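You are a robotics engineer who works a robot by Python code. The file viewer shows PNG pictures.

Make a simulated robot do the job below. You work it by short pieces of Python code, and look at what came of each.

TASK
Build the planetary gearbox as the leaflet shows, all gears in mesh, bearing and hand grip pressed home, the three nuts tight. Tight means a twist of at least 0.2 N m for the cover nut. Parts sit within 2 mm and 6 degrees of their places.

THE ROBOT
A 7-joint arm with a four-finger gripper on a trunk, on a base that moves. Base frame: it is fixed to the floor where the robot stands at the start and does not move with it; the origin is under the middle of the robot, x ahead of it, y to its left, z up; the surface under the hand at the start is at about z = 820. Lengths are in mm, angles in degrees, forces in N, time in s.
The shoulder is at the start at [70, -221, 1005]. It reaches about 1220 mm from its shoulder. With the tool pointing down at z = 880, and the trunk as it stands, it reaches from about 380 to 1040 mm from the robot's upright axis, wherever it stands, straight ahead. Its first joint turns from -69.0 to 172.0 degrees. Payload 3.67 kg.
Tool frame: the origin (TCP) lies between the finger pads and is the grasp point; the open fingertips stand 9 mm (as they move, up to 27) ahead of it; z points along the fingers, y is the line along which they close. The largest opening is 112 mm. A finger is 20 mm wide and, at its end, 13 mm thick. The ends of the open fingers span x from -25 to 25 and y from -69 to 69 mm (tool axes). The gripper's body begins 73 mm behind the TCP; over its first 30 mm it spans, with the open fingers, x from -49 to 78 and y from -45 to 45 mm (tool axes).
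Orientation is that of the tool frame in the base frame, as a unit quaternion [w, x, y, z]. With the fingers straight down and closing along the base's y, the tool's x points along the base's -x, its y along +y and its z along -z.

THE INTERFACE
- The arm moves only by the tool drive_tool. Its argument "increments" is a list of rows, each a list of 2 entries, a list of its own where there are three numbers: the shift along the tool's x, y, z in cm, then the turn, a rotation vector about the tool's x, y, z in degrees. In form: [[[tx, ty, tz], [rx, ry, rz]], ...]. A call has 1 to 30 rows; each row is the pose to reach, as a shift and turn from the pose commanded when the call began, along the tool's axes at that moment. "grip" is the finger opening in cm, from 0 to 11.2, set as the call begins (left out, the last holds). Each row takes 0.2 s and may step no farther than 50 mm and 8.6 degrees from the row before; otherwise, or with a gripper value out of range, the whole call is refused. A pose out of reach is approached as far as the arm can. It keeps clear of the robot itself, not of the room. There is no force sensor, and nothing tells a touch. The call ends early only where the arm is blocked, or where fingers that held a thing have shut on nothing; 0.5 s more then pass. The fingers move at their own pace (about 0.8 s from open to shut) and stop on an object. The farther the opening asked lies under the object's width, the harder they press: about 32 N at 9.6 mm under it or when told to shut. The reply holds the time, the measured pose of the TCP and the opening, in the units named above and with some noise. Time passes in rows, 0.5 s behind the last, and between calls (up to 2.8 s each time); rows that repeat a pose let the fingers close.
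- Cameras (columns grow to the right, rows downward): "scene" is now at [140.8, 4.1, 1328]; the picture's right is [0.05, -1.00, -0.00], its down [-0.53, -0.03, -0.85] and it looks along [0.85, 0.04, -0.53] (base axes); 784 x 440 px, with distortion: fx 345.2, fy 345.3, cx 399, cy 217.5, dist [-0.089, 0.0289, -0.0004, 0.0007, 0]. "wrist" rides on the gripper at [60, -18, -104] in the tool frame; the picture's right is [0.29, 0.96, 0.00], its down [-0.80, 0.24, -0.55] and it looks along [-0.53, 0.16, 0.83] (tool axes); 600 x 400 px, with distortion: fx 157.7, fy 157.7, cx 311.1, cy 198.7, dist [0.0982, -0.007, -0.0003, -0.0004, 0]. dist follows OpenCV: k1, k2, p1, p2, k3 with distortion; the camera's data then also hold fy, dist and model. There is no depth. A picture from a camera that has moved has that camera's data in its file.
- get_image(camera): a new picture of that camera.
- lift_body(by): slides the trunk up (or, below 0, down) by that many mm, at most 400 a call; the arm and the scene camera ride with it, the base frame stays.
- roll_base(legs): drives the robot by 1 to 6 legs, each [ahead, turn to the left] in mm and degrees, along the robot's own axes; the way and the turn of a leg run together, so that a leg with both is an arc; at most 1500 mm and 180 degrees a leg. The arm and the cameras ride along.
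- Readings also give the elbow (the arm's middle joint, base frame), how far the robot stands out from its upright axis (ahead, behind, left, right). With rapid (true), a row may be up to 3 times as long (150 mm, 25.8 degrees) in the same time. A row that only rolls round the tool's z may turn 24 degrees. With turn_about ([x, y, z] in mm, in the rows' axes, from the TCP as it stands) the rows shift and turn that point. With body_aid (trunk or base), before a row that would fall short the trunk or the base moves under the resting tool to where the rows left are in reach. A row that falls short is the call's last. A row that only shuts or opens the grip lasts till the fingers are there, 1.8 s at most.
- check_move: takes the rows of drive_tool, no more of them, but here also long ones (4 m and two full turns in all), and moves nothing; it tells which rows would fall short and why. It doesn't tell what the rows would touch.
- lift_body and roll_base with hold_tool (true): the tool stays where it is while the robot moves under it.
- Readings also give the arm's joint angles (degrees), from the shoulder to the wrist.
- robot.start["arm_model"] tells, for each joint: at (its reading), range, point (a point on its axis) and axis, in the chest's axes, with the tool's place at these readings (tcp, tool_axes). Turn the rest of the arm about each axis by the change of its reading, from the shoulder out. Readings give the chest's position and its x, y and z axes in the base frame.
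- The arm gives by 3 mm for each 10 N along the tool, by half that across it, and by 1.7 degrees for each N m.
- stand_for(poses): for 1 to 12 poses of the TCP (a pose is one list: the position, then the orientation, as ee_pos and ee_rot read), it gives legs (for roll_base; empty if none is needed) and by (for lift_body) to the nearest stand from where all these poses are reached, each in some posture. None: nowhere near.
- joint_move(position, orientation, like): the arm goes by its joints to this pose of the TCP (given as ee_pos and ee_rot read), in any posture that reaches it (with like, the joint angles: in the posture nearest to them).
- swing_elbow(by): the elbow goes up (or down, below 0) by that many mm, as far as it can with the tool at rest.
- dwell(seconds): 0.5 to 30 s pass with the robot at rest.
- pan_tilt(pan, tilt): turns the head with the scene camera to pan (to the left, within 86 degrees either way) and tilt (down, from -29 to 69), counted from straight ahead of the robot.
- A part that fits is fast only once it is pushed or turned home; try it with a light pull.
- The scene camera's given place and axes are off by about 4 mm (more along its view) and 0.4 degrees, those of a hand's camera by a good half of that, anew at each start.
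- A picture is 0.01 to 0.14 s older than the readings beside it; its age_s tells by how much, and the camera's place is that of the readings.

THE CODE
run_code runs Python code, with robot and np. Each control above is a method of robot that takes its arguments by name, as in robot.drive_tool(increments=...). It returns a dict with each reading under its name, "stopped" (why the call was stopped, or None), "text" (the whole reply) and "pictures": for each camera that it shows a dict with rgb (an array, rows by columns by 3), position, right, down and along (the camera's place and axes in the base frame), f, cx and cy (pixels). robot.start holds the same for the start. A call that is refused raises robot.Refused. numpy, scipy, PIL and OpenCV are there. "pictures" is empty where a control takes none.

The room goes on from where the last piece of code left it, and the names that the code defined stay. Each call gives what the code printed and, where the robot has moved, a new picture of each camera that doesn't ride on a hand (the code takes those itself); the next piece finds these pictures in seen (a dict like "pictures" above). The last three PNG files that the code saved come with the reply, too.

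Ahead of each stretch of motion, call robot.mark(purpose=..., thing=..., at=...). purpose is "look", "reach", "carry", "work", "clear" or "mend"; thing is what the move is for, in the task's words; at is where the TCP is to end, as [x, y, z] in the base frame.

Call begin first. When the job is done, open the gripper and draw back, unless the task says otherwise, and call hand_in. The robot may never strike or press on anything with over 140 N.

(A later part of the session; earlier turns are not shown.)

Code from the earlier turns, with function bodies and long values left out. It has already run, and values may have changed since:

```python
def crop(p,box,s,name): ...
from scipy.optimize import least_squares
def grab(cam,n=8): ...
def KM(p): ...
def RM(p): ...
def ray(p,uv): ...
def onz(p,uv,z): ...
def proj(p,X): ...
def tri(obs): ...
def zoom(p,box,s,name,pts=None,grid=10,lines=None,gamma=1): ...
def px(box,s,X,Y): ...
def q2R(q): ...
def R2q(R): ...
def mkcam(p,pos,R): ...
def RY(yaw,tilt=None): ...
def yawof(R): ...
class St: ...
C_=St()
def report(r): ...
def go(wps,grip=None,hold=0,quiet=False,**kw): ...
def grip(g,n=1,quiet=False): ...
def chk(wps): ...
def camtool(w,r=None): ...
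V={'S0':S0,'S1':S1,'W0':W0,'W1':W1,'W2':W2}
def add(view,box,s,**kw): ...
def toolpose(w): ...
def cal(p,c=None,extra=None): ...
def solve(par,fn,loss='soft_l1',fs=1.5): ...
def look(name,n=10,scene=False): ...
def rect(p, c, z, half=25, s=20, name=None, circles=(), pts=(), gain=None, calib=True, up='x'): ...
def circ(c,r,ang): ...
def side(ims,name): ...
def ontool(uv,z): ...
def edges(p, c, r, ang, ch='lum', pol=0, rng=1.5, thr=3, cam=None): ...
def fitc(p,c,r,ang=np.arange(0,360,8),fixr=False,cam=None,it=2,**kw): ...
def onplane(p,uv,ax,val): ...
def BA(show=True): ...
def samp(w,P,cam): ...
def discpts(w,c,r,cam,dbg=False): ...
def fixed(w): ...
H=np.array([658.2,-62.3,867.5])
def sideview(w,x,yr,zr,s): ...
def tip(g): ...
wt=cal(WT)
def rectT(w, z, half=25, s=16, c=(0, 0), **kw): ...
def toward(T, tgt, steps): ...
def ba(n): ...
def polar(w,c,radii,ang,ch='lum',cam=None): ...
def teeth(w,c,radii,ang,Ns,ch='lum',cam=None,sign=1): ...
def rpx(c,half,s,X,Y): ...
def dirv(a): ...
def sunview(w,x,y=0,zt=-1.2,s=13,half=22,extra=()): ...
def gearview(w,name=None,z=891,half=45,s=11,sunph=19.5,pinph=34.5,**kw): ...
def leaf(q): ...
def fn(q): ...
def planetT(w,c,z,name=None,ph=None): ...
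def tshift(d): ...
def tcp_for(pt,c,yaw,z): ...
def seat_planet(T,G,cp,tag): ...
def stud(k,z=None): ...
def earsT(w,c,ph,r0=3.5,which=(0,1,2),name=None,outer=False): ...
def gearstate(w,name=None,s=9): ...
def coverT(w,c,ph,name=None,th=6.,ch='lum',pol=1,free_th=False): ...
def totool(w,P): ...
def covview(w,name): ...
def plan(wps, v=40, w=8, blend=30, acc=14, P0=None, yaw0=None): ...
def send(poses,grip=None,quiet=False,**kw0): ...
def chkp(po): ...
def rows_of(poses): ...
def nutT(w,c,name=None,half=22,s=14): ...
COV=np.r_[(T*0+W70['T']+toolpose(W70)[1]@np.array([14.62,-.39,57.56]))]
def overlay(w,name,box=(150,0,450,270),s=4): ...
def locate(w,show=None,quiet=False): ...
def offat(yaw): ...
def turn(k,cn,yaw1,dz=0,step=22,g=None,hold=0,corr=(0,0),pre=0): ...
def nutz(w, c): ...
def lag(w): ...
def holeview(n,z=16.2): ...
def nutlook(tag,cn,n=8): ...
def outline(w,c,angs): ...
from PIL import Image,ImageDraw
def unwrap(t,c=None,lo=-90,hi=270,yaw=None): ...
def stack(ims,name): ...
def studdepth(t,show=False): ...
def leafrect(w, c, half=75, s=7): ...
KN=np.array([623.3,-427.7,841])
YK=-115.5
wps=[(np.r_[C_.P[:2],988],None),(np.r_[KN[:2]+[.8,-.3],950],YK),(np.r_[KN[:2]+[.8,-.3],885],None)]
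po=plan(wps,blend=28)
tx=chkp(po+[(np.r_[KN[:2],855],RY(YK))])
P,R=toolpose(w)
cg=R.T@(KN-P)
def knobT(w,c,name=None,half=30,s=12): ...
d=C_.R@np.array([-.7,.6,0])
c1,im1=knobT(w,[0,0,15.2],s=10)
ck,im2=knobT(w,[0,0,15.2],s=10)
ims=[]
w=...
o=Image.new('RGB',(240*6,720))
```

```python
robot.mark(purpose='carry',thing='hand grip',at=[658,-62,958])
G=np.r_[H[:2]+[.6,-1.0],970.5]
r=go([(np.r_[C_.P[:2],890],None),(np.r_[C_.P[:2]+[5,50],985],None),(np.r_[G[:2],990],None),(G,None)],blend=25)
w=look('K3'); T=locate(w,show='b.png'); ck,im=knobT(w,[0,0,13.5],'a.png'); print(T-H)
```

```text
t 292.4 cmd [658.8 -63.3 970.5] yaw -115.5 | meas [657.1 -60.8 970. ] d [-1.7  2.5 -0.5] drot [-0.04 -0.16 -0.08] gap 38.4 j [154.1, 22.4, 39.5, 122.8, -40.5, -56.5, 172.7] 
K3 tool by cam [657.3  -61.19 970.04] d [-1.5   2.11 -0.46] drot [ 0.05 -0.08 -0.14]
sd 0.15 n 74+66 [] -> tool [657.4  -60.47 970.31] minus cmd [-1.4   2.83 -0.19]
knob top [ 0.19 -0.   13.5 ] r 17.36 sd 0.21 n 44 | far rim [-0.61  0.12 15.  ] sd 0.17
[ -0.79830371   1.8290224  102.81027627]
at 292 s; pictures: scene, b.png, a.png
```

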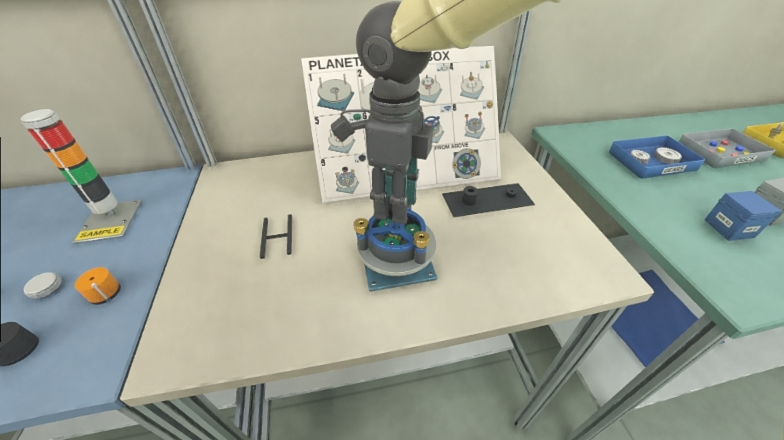

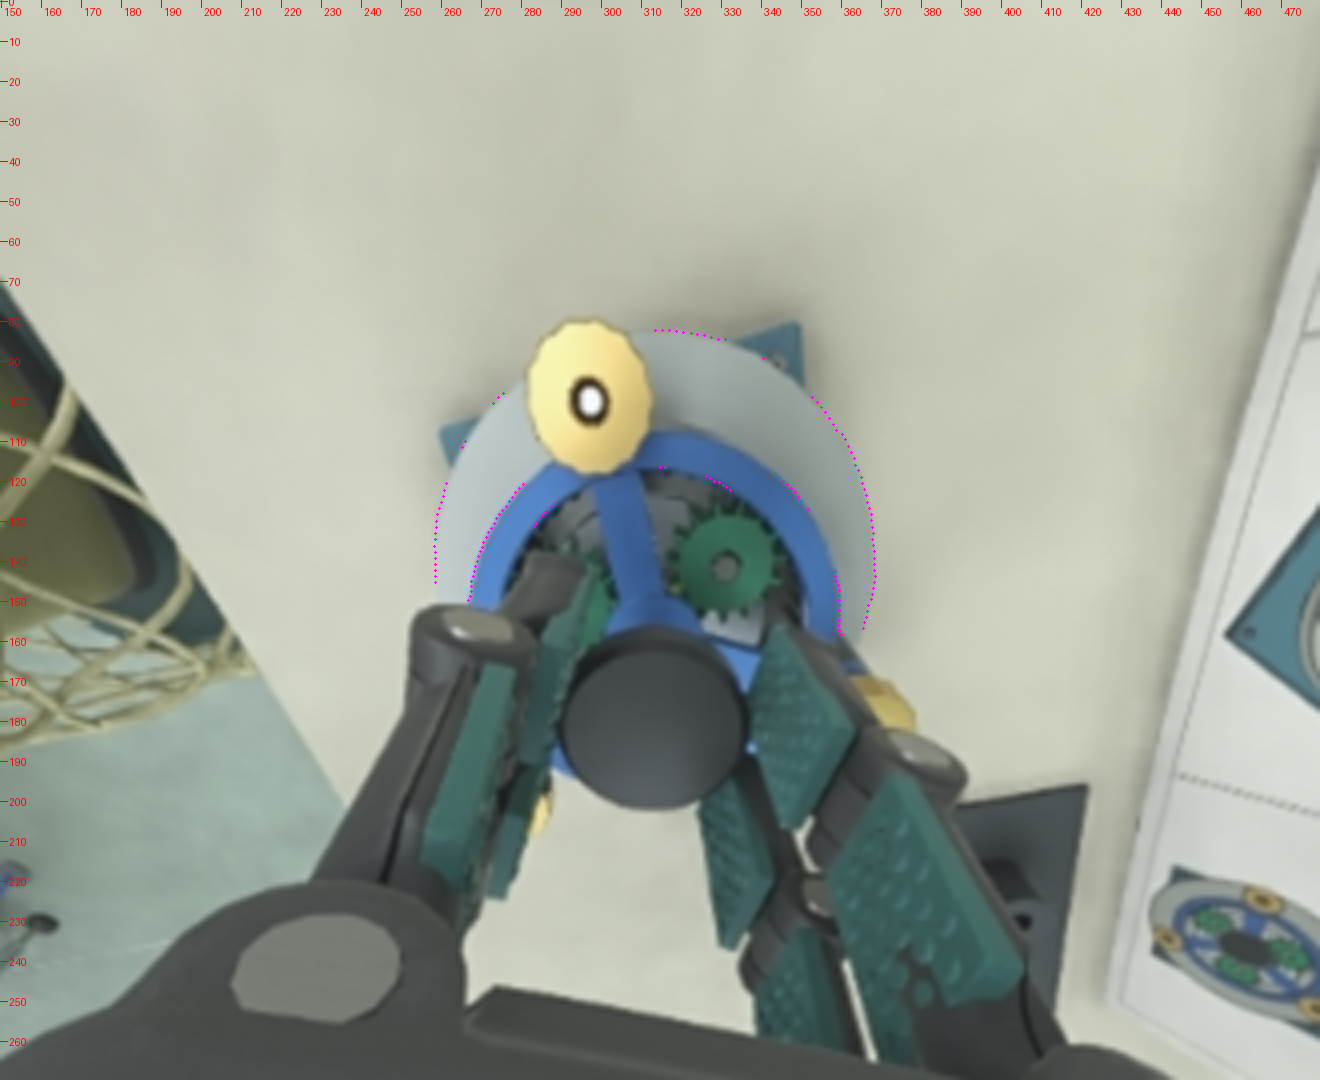

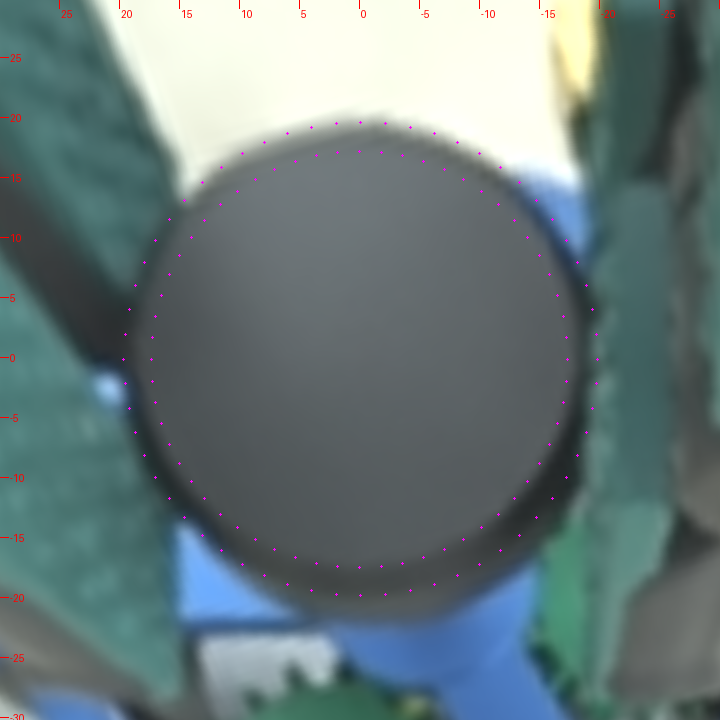

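```python
po=toward(T,H,[(.6,968.3),(.9,966)]); po=[(po[0][0],RY(-113)),(po[1][0],RY(-110))]
r=send(po); w=look('K4'); T=locate(w); ck,im=knobT(w,[0,0,13.5]); print(T-H)
```

```text
t 293.3 cmd [659.52 -64.95 966.19] yaw -110.0 | meas [659.  -65.  966.5] d [-0.5 -0.1  0.3] drot [ 0.29 -0.22  0.05] gap 38.4 j [153.2, 23.3, 40.0, 122.9, -41.9, -56.8, 167.9] 
K4 tool by cam [659.67 -62.82 966.5 ] d [0.15 2.12 0.31] drot [ 0.17 -0.21 -0.  ]
sd 0.18 n 82+94 [] -> tool [658.84 -63.15 966.39] minus cmd [-0.67  1.79  0.2 ]
knob top [ 0.18  0.07 13.5 ] r 17.37 sd 0.20 n 44 | far rim [-0.63  0.17 15.  ] sd 0.15
[ 0.64419523 -0.85175493 98.89282725]
at 293 s; pictures: scene
```

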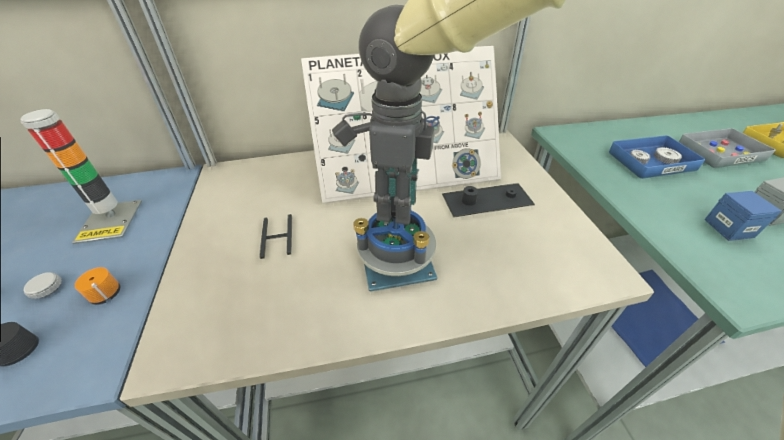

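```python
r=send(toward(T,H+[-.1,.15,0],[(.9,965),(.9,962),(.9,959)])); w=look('K5'); T=locate(w); ck,im=knobT(w,[0,0,13.5],'a.png'); print(T-H)
```

```text
t 294.1 cmd [658.85 -64.04 958.8 ] yaw -110.0 | meas [656.9 -63.1 959.2] d [-1.9  0.9  0.4] drot [ 0.13 -0.19  0.05] gap 38.4 j [153.0, 22.8, 39.6, 123.3, -42.2, -55.8, 168.2] 
K5 tool by cam [657.05 -63.17 958.97] d [-1.8   0.87  0.18] drot [ 0.2  -0.07  0.12]
sd 0.21 n 83+101 [] -> tool [657.48 -62.04 959.03] minus cmd [-1.37  2.01  0.23]
knob top [-0.14  0.09 13.5 ] r 17.67 sd 0.21 n 39 | far rim [-0.86  0.23 15.  ] sd 0.28
[-0.72460025  0.26318931 91.5251151 ]
at 294 s; pictures: scene, a.png
```

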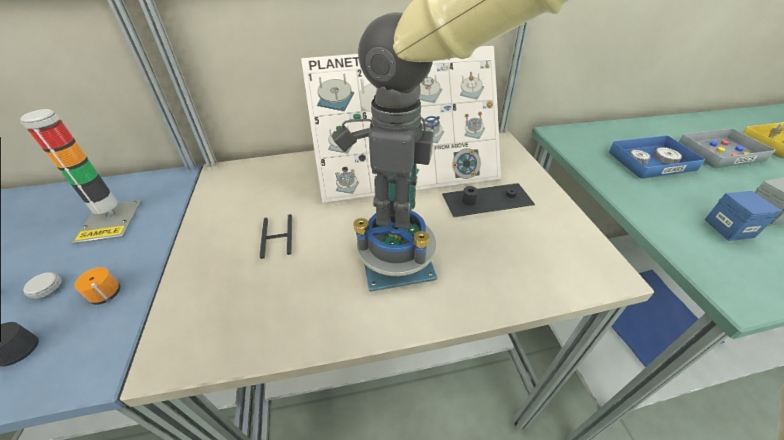

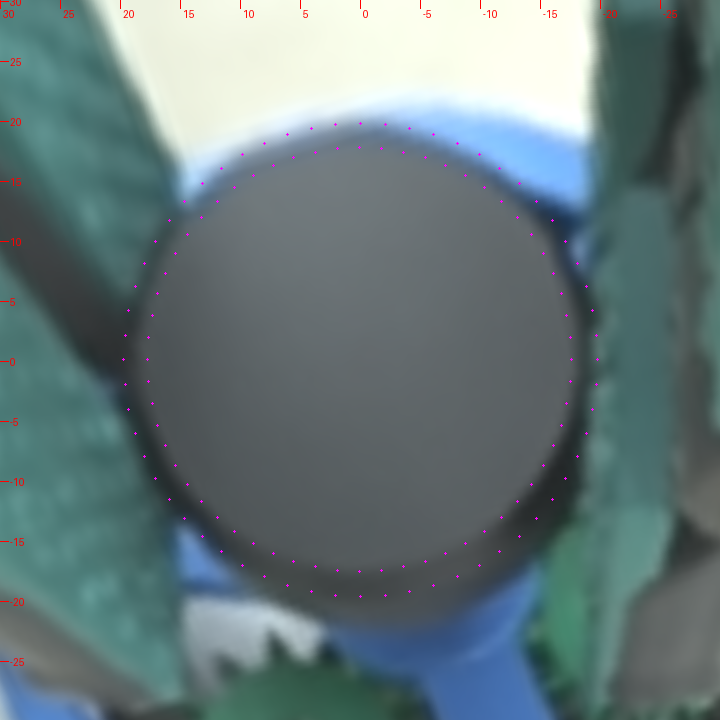

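```python
robot.mark(purpose='work',thing='hand grip',at=[658,-62,951])
r=send(toward(T,H,[(.4,956),(.6,952),(.6,948),(.6,945),(.6,943)])); w=look('K6'); T=locate(w); ck,im=knobT(w,[0,0,13.5],'a.png'); print(T-H)
```

```text
t 295.3 cmd [659.28 -64.2  942.77] yaw -110.0 | meas [657.9 -64.1 951.2] d [-1.4  0.1  8.4] drot [ 0.2  -0.28  0.05] gap 38.4 j [153.9, 20.7, 37.3, 123.5, -40.3, -53.2, 166.2] 
K6 tool by cam [658.85 -61.7  950.37] d [-0.44  2.51  7.6 ] drot [ 0.19 -0.36  0.1 ]
sd 0.20 n 81+100 [] -> tool [658.28 -61.6  951.14] minus cmd [-1.01  2.61  8.37]
knob top [-1.03  0.3  13.5 ] r 18.52 sd 0.27 n 46 | far rim [-1.87 -2.73 15.  ] sd 0.71
[ 0.07737321  0.7029249  83.6405224 ]
at 295 s; pictures: scene, a.png
```

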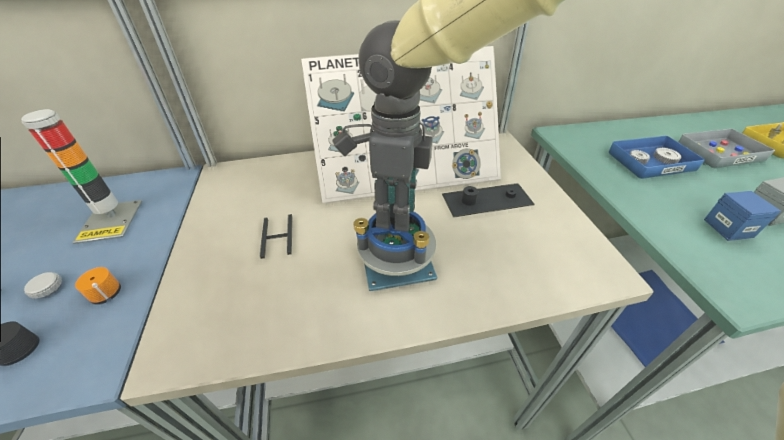

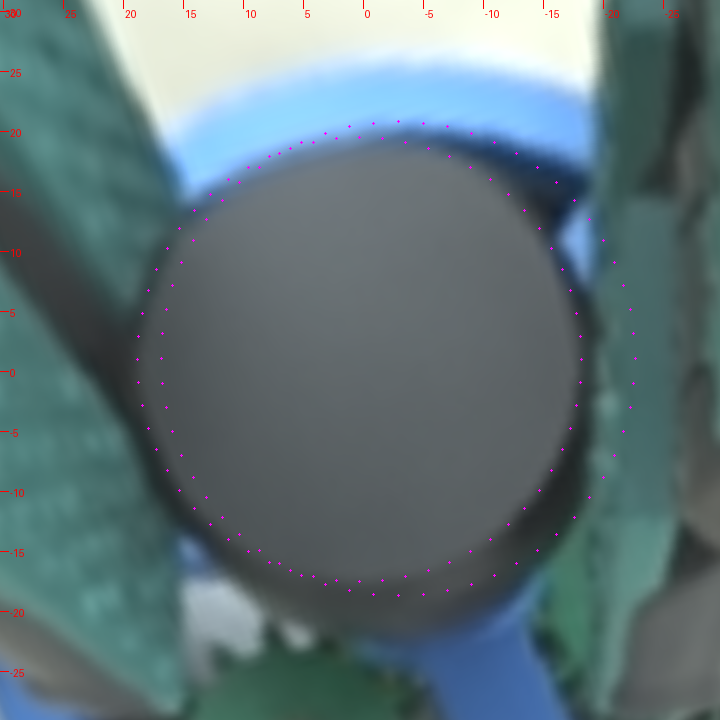

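```python
def knobnear(w):
    e=edges(w,np.array([0,0,13.5]),17.3,np.arange(-50,51,3),pol=-1,rng=3.5,thr=1,cam=wt); P=onz(wt,e,13.5)
    return round(float(np.median(P[:,0]-np.sqrt(17.5**2-np.clip(P[:,1],-17,17)**2))),2)
r=send([(C_.P+[0,0,-z],C_.R) for z in (2.5,5,7)]); w=look('K7'); T=locate(w); ck,im=knobT(w,[0,0,13.5],'a.png'); print(T-H)
print([(t,knobnear(V[t])) for t in ('K3','K4','K5','K6','K7')])
```

```text
t 296.4 cmd [659.28 -64.2  935.77] yaw -110.0 | meas [658.5 -63.1 943.6] d [-0.8  1.1  7.8] drot [ 0.36 -0.31  0.05] gap 38.1 j [153.6, 20.4, 36.9, 123.8, -40.6, -52.2, 166.2] 
K7 tool by cam [658.22 -62.8  945.  ] d [-1.06  1.4   9.23] drot [ 0.36 -0.21  0.22]
sd 0.14 n 75+98 [] -> tool [658.68 -61.93 944.31] minus cmd [-0.6   2.27  8.53]
Traceback (most recent call last):
  File "code126", line 12, in knobT
    co,ro,sd2,e2=fitc(w,ci+[0,0,1.5],20,ang=np.arange(132,229,3),pol=1,cam=wt,rng=2,it=3,fixr=True)
                 ~~~~^^^^^^^^^^^^^^^^^^^^^^^^^^^^^^^^^^^^^^^^^^^^^^^^^^^^^^^^^^^^^^^^^^^^^^^^^^^^^^
  File "code18", line 21, in fitc
    e=edges(p,c,r,ang,cam=q,**kw); P=onz(q,e,c[2])
                                     ~~~^^^^^^^^^^
  File "code2", line 24, in onz
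    d=ray(p,uv); t=(z-p['position'][2])/d[:,2]
  File "code2", line 20, in ray
    n=cv2.undistortPointsIter(uv,KM(p),np.array(p['dist']),None,None,(3,100,1e-9)).reshape(-1,2)
      ~~~~~~~~~~~~~~~~~~~~~~~^^^^^^^^^^^^^^^^^^^^^^^^^^^^^^^^^^^^^^^^^^^^^^^^^^^^^
cv2.error: OpenCV(4.12.0) /io/opencv/modules/calib3d/src/undistort.dispatch.cpp:347: error: (-215:Assertion failed) CV_IS_MAT(_src) && CV_IS_MAT(_dst) && (_src->rows == 1 || _src->cols == 1) && (_dst->rows == 1 || _dst->cols == 1) && _src->cols + _src->rows - 1 == _dst->rows + _dst->cols - 1 && (CV_MAT_TYPE(_src->type) == CV_32FC2 || CV_MAT_TYPE(_src->type) == CV_64FC2) && (CV_MAT_TYPE(_dst->type) == CV_32FC2 || CV_MAT_TYPE(_dst->type) == CV_64FC2) in function 'cvUndistortPointsInternal'
at 296 s; pictures: scene
```

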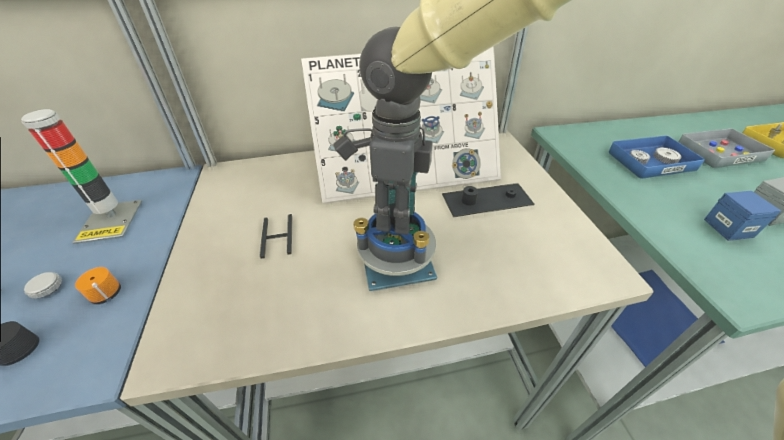

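```python
side([rectT(V[t],13.5,30,7,c=(0,0),gain=(0,200),circles=[(0,0,13.5,17.5)]) for t in ('K4','K5','K6','K7')],'a.png')
def knobnear(w,x0=0):
    e=edges(w,np.array([x0,-.3*x0,13.5]),17.3,np.arange(-50,51,3),pol=-1,rng=2.5,thr=1,cam=wt); 
    D=ray(wt,e); o=wt['position']
    f=lambda z:np.hypot(*(o+D*((z[0]-o[2])/D[:,2])[:,None])[:,:2].T)-17.5
    return round(float(least_squares(f,[13.],loss='soft_l1',f_scale=.2).x[0]),2)
for t,x0 in (('K3',0),('K4',0),('K5',0),('K6',0),('K7',-1.5)):
    z=knobnear(V[t],x0); print(t,z,'top',round(V[t]['T'][2]-z,2))
```

```text
K3 13.53 top 956.78
K4 13.52 top 952.87
K5 13.54 top 945.49
K6 13.56 top 937.58
K7 7.28 top 937.03
at 296 s; pictures: a.png
```

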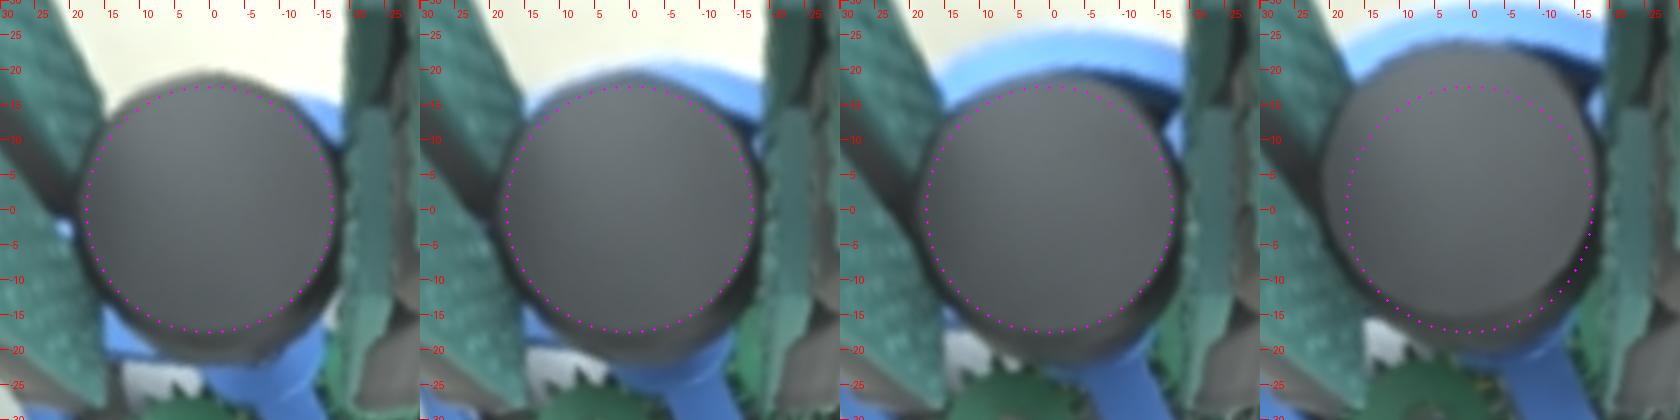

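```python
robot.mark(purpose='work',thing='hand grip',at=[658,-62,964])
r=send([(C_.P+[0,0,4],C_.R),(C_.P+[0,0,7.5],C_.R)])
r=grip(47,1); w=look('K8'); T=locate(w)
r=go([(np.r_[C_.P[:2]+[0,.4],972],None)]); w=look('K9'); T=locate(w)
def knobz(w,z0=937.5):
    cam=cal(fixed(w)); d=cam['position'][:2]-H[:2]; a0=np.degrees(np.arctan2(d[1],d[0]))-17
    c,r,sd,e=fitc(w,np.r_[H[:2],z0],17.5,ang=a0+np.arange(-50,51,3),fixr=True,pol=-1,rng=2,thr=1,cam=cam,it=3)
    dd=ray(cam,proj(cam,c))[0]; t=((H-cam['position'])[:2]@dd[:2])/(dd[:2]@dd[:2]); P=cam['position']+t*dd
    return P.round(2),round(sd,2)
for t in ('K6','K7','K8','K9'): print(t,knobz(V[t]))
side([rect(fixed(V[t]),H[:2],937.5,30,9,circles=[(*H[:2],937.5,17.5),(*H[:2],936,20)],gain=(0,200)) for t in ('K8','K9')],'a.png')
```

```text
t 296.9 cmd [659.28 -64.2  943.27] yaw -110.0 | meas [658.7 -63.2 943.5] d [-0.6  1.   0.2] drot [0.35 0.1  0.05] gap 38.1 j [153.7, 20.4, 36.8, 123.7, -40.2, -52.5, 166.0] 
t 297.9 cmd [659.28 -64.2  943.27] yaw -110.0 | meas [659.  -64.7 944.5] d [-0.3 -0.5  1.2] drot [-0.13  0.19  0.05] gap 46.8 j [153.7, 20.1, 36.7, 123.6, -40.2, -52.8, 166.0] 
K8 tool by cam [658.46 -63.72 945.64] d [-0.82  0.48  2.37] drot [-0.21  0.14  0.02]
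sd 0.17 n 73+103 [] -> tool [659.04 -62.76 943.92] minus cmd [-0.24  1.44  0.65]
t 299.0 cmd [659.28 -63.8  972.  ] yaw -110.0 | meas [658.2 -63.3 972.1] d [-1.1  0.5  0.1] drot [-0.16  0.03  0.05] gap 46.8 j [155.2, 21.3, 38.1, 122.3, -38.8, -56.1, 165.1] 
K9 tool by cam [660.76 -61.8  972.84] d [1.48 2.   0.84] drot [-0.03  0.12  0.07]
sd 0.16 n 79+104 [] -> tool [659.81 -62.38 972.08] minus cmd [0.52 1.42 0.08]
K6 (array([658.69, -62.31, 936.24]), 0.14)
K7 (array([659.17, -62.32, 936.65]), 0.13)
K8 (array([658.56, -62.32, 937.18]), 0.15)
K9 (array([658.43, -62.32, 936.91]), 0.12)
at 299 s; pictures: scene, a.png
```

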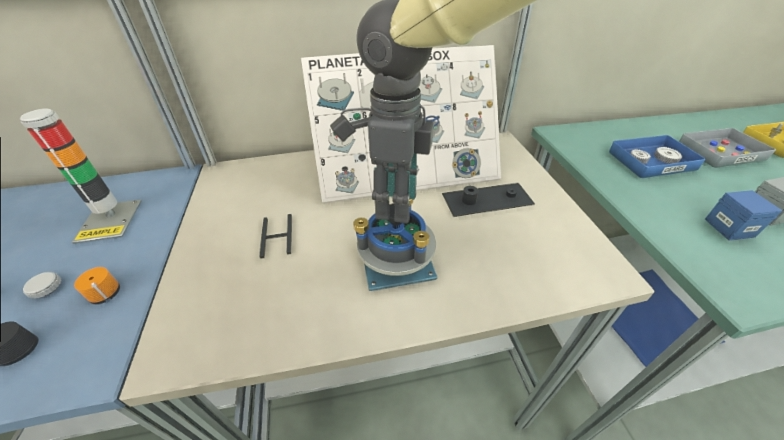

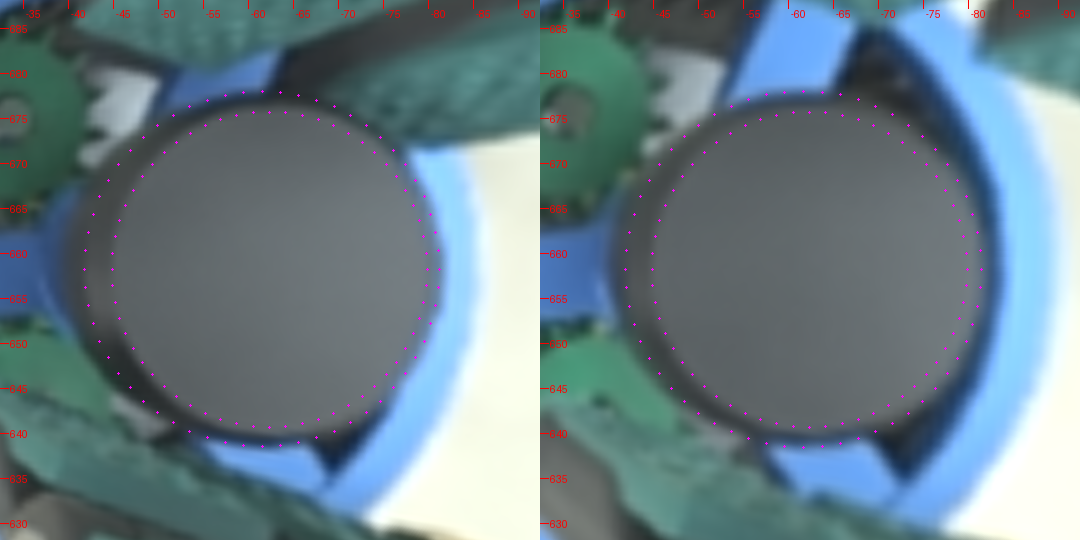

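```python
r=grip(0,1)
r=send(toward(T,H,[(.6,968),(.8,964),(.8,961.5)])); w=look('K10'); T=locate(w)
r=send([(C_.P+[0,0,-z],C_.R) for z in (3,7,11,14.5,17,17)]); w=look('K11'); T=locate(w,show='a.png')
```

```text
t 299.7 cmd [659.28 -63.8  972.  ] yaw -110.0 | meas [658.  -62.8 972.3] d [-1.3  1.   0.3] drot [0.   0.   0.05] gap 0.0 j [155.2, 21.3, 38.1, 122.3, -38.7, -56.0, 165.1] 
t 300.7 cmd [658.   -63.74 961.42] yaw -110.0 | meas [658.8 -63.3 966. ] d [0.8 0.4 4.6] drot [-0.09 -0.07  0.05] gap 0.0 j [155.0, 20.9, 37.6, 122.8, -38.9, -55.0, 165.2] 
K10 tool by cam [658.14 -62.86 964.66] d [0.14 0.88 3.24] drot [-0.07 -0.14  0.  ]
sd 0.19 n 93+105 [] -> tool [657.99 -61.98 965.7 ] minus cmd [-0.01  1.76  4.28]
t 302.2 cmd [658.   -63.74 944.42] yaw -110.0 | meas [658.5 -63.  965.8] d [ 0.5  0.7 21.4] drot [-0.15 -0.38  0.05] gap 0.0 j [154.8, 20.8, 37.7, 122.8, -39.4, -54.8, 165.6] 
K11 tool by cam [657.46 -61.84 964.1 ] d [-0.54  1.9  19.68] drot [-0.11 -0.38 -0.02]
sd 0.16 n 95+101 [] -> tool [657.86 -61.77 965.63] minus cmd [-0.14  1.97 21.21]
at 302 s; pictures: scene, a.png
```

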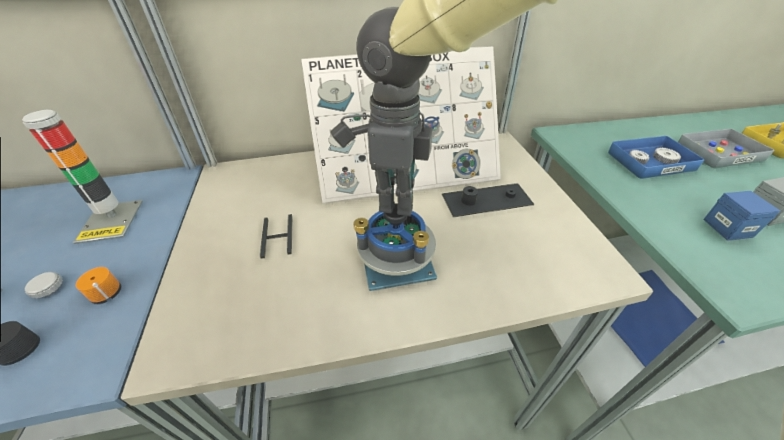

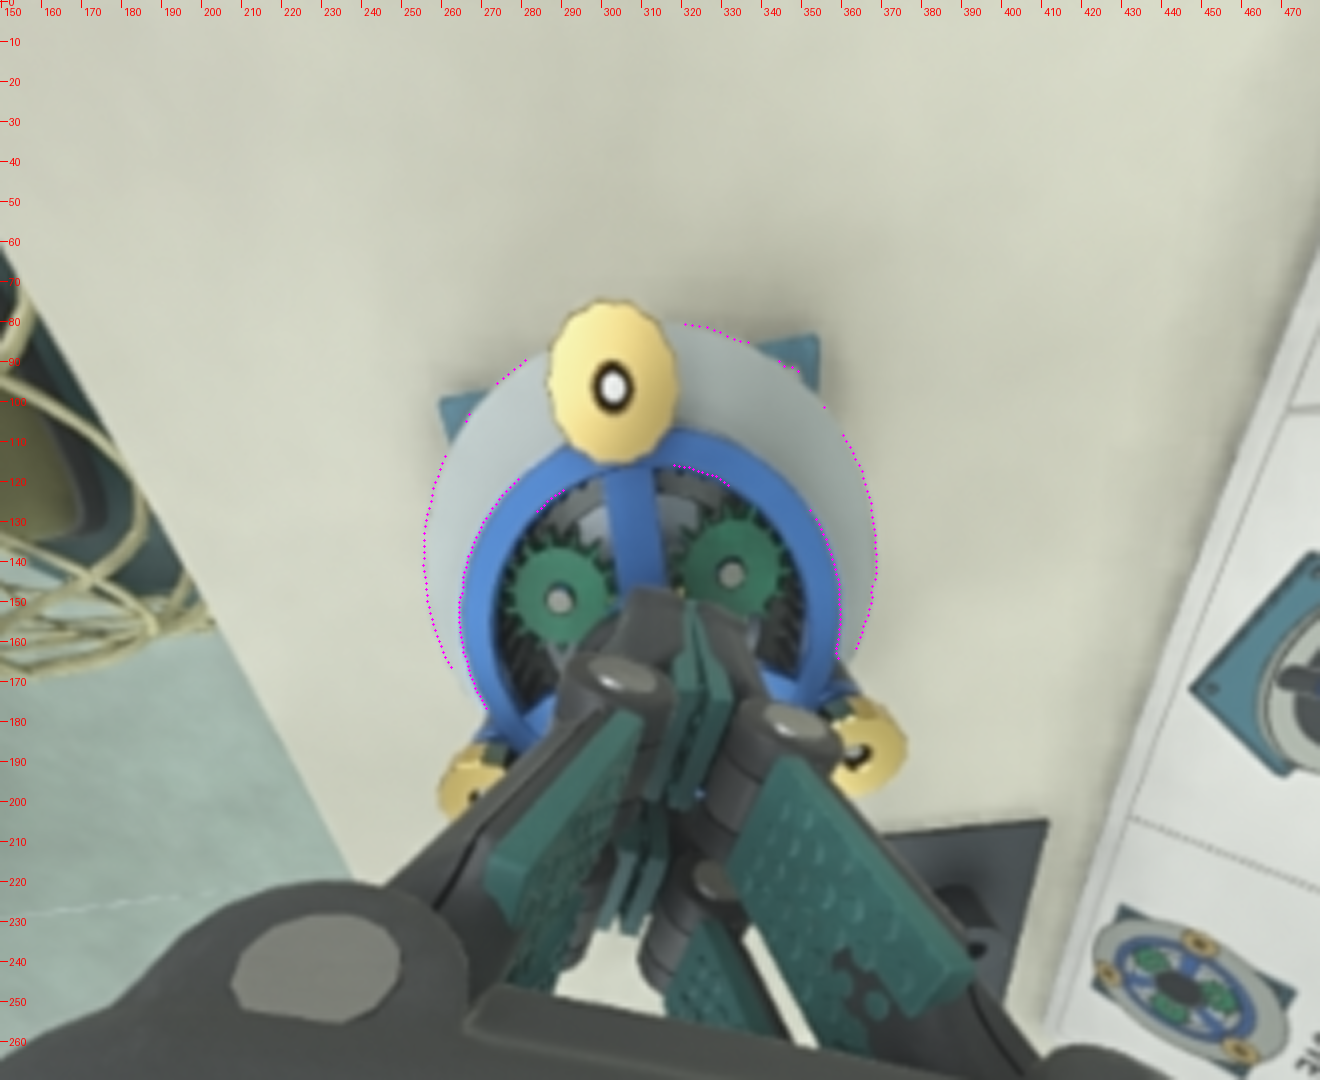

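```python
robot.mark(purpose='clear',thing='hand grip',at=[630,-62,1070])
po=plan([(np.r_[C_.P[:2],1000],None),([630,-62,1070],-95)],blend=25); tx=chkp(po); print(tx,[p[0][2].round() for p in po]); assert tx.startswith('every')
r=send([(C_.P+[0,0,z],C_.R) for z in (10,26,40)])
r=go([(np.r_[C_.P[:2],1005],None),([630,-62,1070],-95)],grip=90,blend=20)
w=look('F0',16); s=grab('scene',16); V['Sf']=s
try: T=locate(w)
except Exception as e: print(e)
uv=proj(cal(w),H+[0,0,30]).astype(int); zoom(w,(uv[0]-55,uv[1]-55,uv[0]+55,uv[1]+55),9,'a.png',grid=0)
uv=proj(cal(s),H+[0,0,20]).astype(int); zoom(s,(uv[0]-55,uv[1]-55,uv[0]+55,uv[1]+60),9,'b.png',grid=0)
```

```text
every row is in reach [np.float64(954.0), np.float64(976.0), np.float64(1011.0), np.float64(1043.0), np.float64(1063.0), np.int64(1070)]
t 303.7 cmd [658.   -63.74 984.42] yaw -110.0 | meas [657.  -63.9 985.7] d [-1.  -0.2  1.3] drot [-0.07  0.09  0.05] gap 0.0 j [156.0, 21.7, 38.6, 122.0, -38.0, -57.3, 164.8] 
t 305.2 cmd [ 630.  -62. 1070.] yaw -95.0 | meas [ 628.6  -63.8 1071.5] d [-1.4 -1.8  1.5] drot [ 0.16 -0.01  0.06] gap 89.6 j [159.7, 27.0, 45.5, 120.2, -35.8, -68.2, 151.6] 
F0 tool by cam [ 629.11  -62.13 1069.14] d [-0.89 -0.13 -0.86] drot [0.32 0.1  0.18]
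sd 0.22 n 94+87 [] -> tool [ 629.24  -62.18 1070.38] minus cmd [-0.76 -0.18  0.38]
at 305 s; pictures: scene, a.png, b.png
```

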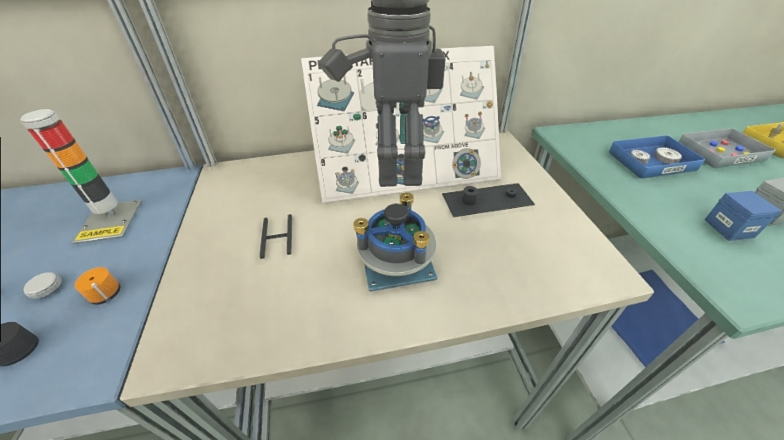

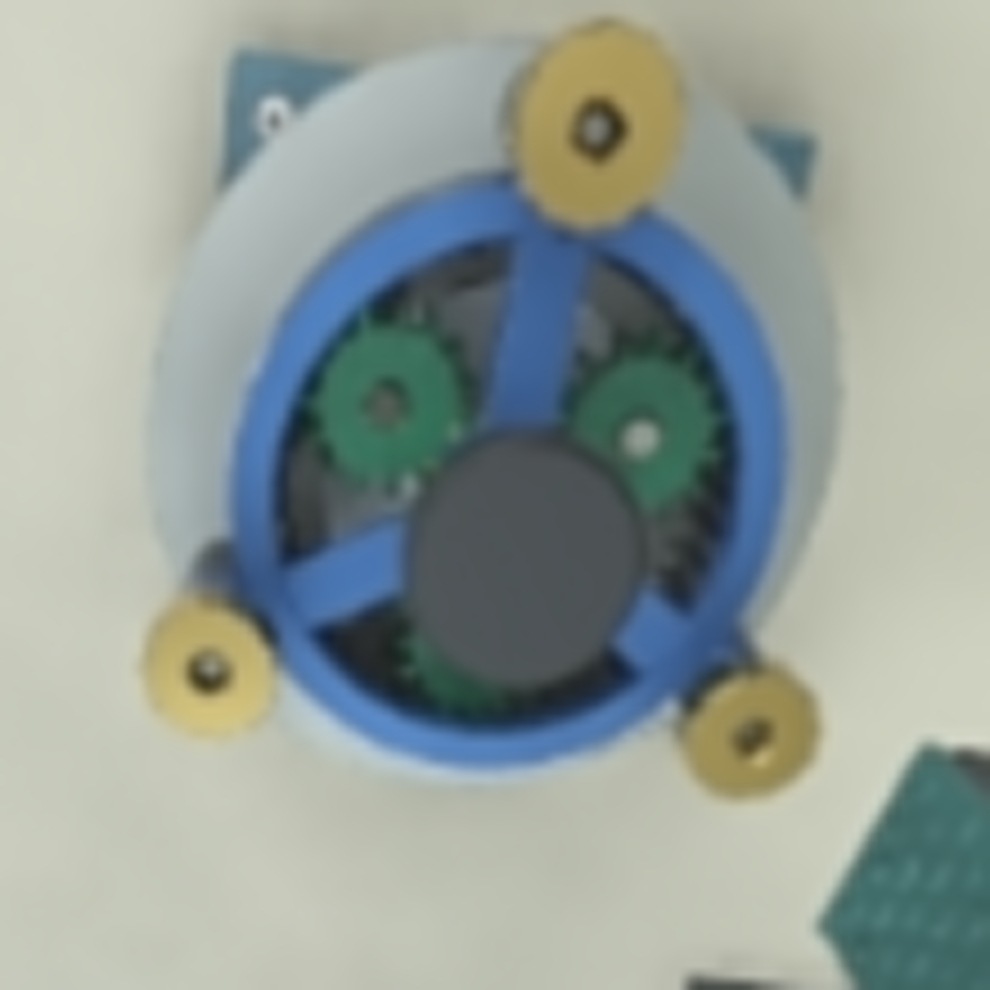

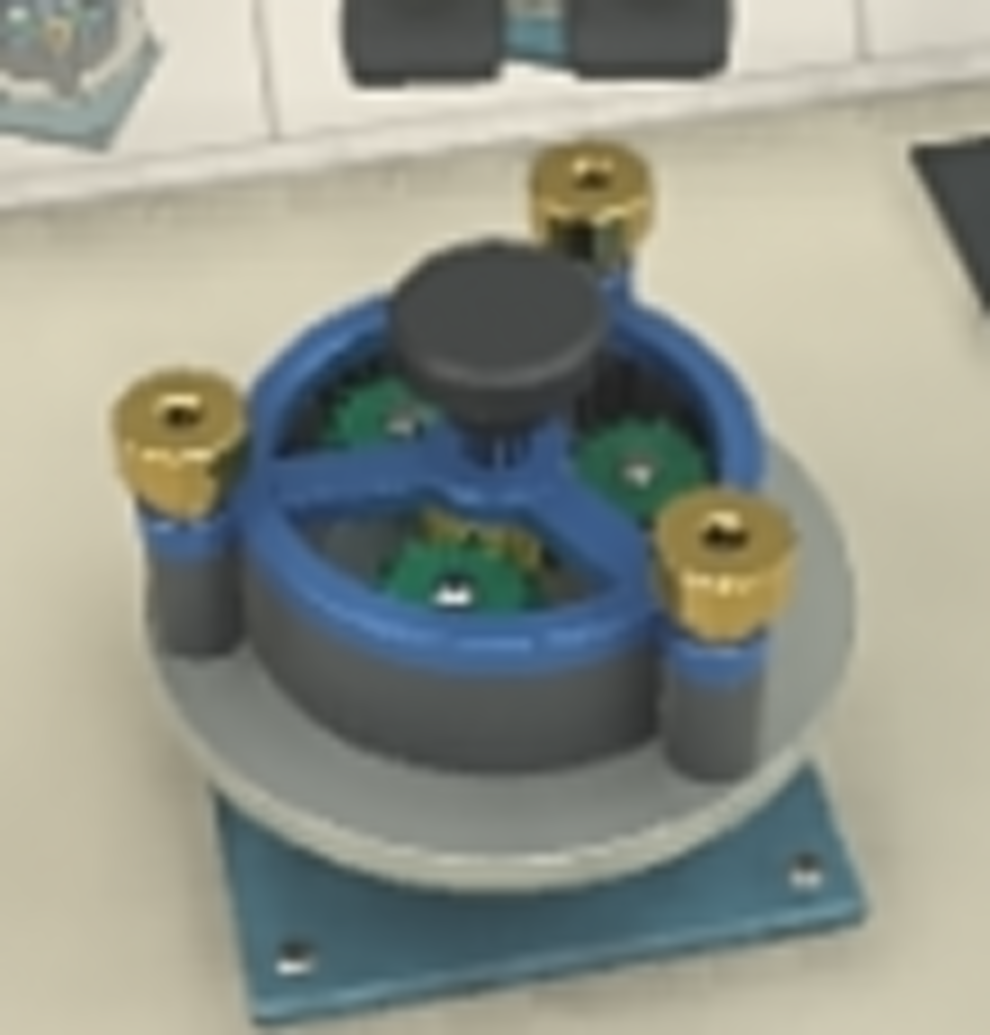

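```python
def axisz(cam,c,ax):
    d=ray(cam,proj(cam,c))[0]; t=((ax-cam['position'])[:2]@d[:2])/(d[:2]@d[:2]); return cam['position']+t*d
def tri2(cams,cs):
    A=np.zeros((3,3));b=np.zeros(3)
    for cam,c in zip(cams,cs):
        d=c-cam['position']; d/=np.linalg.norm(d); M=np.eye(3)-np.outer(d,d); A+=M; b+=M@cam['position']
    return np.linalg.solve(A,b)
cs_,cw=cal(V['Sf']),cal(fixed(V['F0'])); L=[]
for kk in range(3):
    a,ra,sa,_=fitc(V['Sf'],stud(kk,922.5),3.7,pol=1,rng=2.5,it=4,cam=cs_); b,rb,sb,_=fitc(V['F0'],stud(kk,922.5),3.9,pol=1,rng=2,it=4,cam=cw)
    print(kk,tri2([cs_,cw],[a,b]).round(2),axisz(cs_,a,stud(kk)).round(2),stud(kk).round(1)); L.append(proj(cs_,circ(a,12.3,np.arange(0,361,8.))))
b,rb,sb,_=fitc(V['F0'],np.r_[H[:2],937],20,pol=1,rng=1.5,it=4,cam=cw,thr=1); print(b,rb,sb)
for z,r_ in ((938.5,18.3),(928.5,20),(914.5,10)): L.append(proj(cs_,circ(np.r_[H[:2],z],r_,np.arange(0,361,6.) if z>930 else np.arange(90,271,6.))))
L.append(proj(cs_,circ(COV,50.33,np.arange(0,361,4.))))
uv=proj(cs_,H+[0,0,45]).astype(int); zoom(V['Sf'],(uv[0]-46,uv[1]-36,uv[0]+38,uv[1]+34),13,'a.png',grid=0,lines=L,gamma=.8)
side([Image.fromarray(V[t]['rgbf'].clip(0,255).astype('uint8')) for t in ('S5','Sf')],'b.png')
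```

```text
0 [654.03  -4.43 922.22] [653.63  -4.27 922.59] [653.6  -4.2 918.8]
1 [610.47 -95.12 922.36] [610.24 -94.94 922.52] [610.2 -95.3 918.8]
2 [711.33 -87.78 921.62] [710.75 -87.83 922.18] [710.8 -87.4 918.8]
[657.88009848 -61.06346043 937.        ] 20.20919879706221 0.5815701716146618
at 305 s; pictures: a.png, b.png
```

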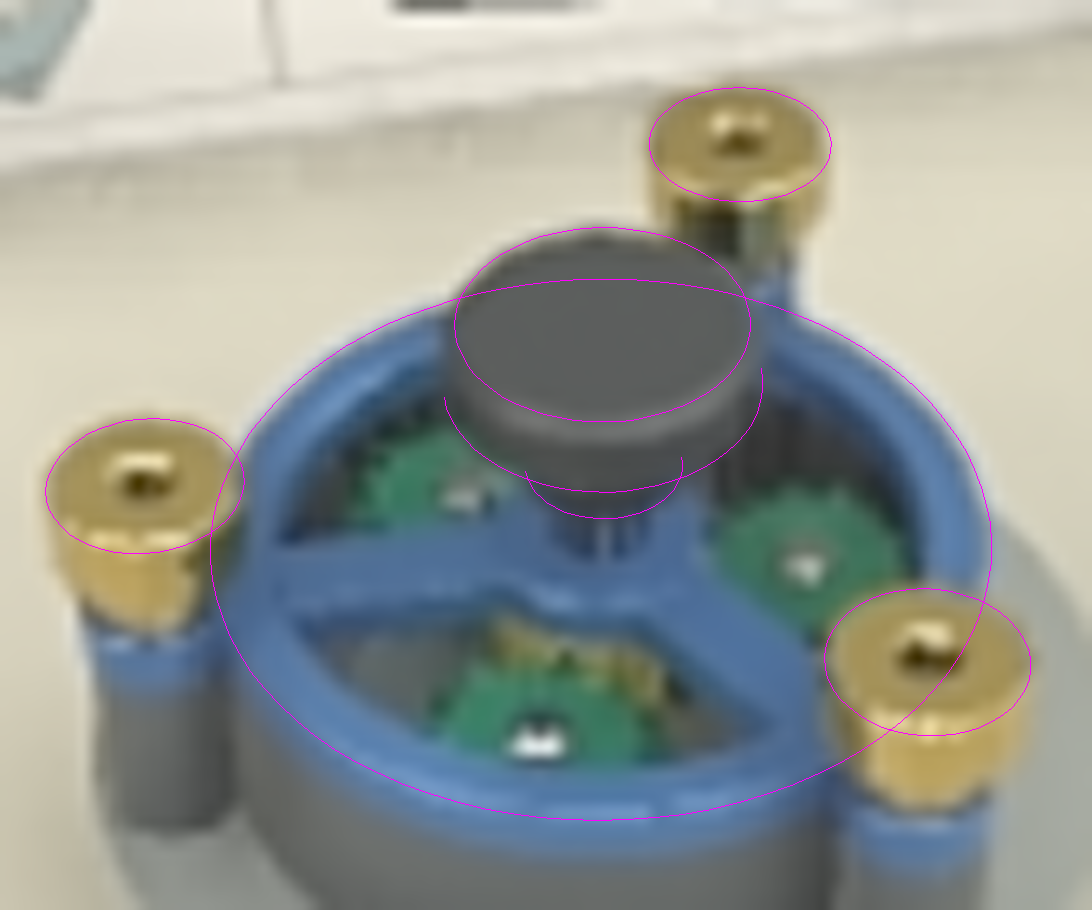

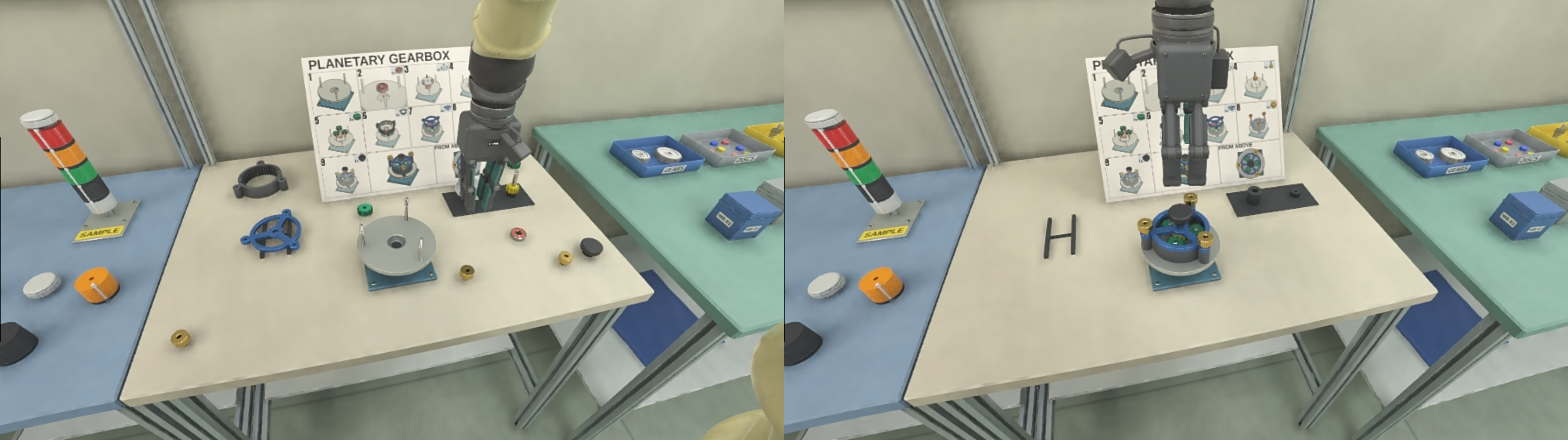

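Request:
hand_in()

```text
Handed in.
```

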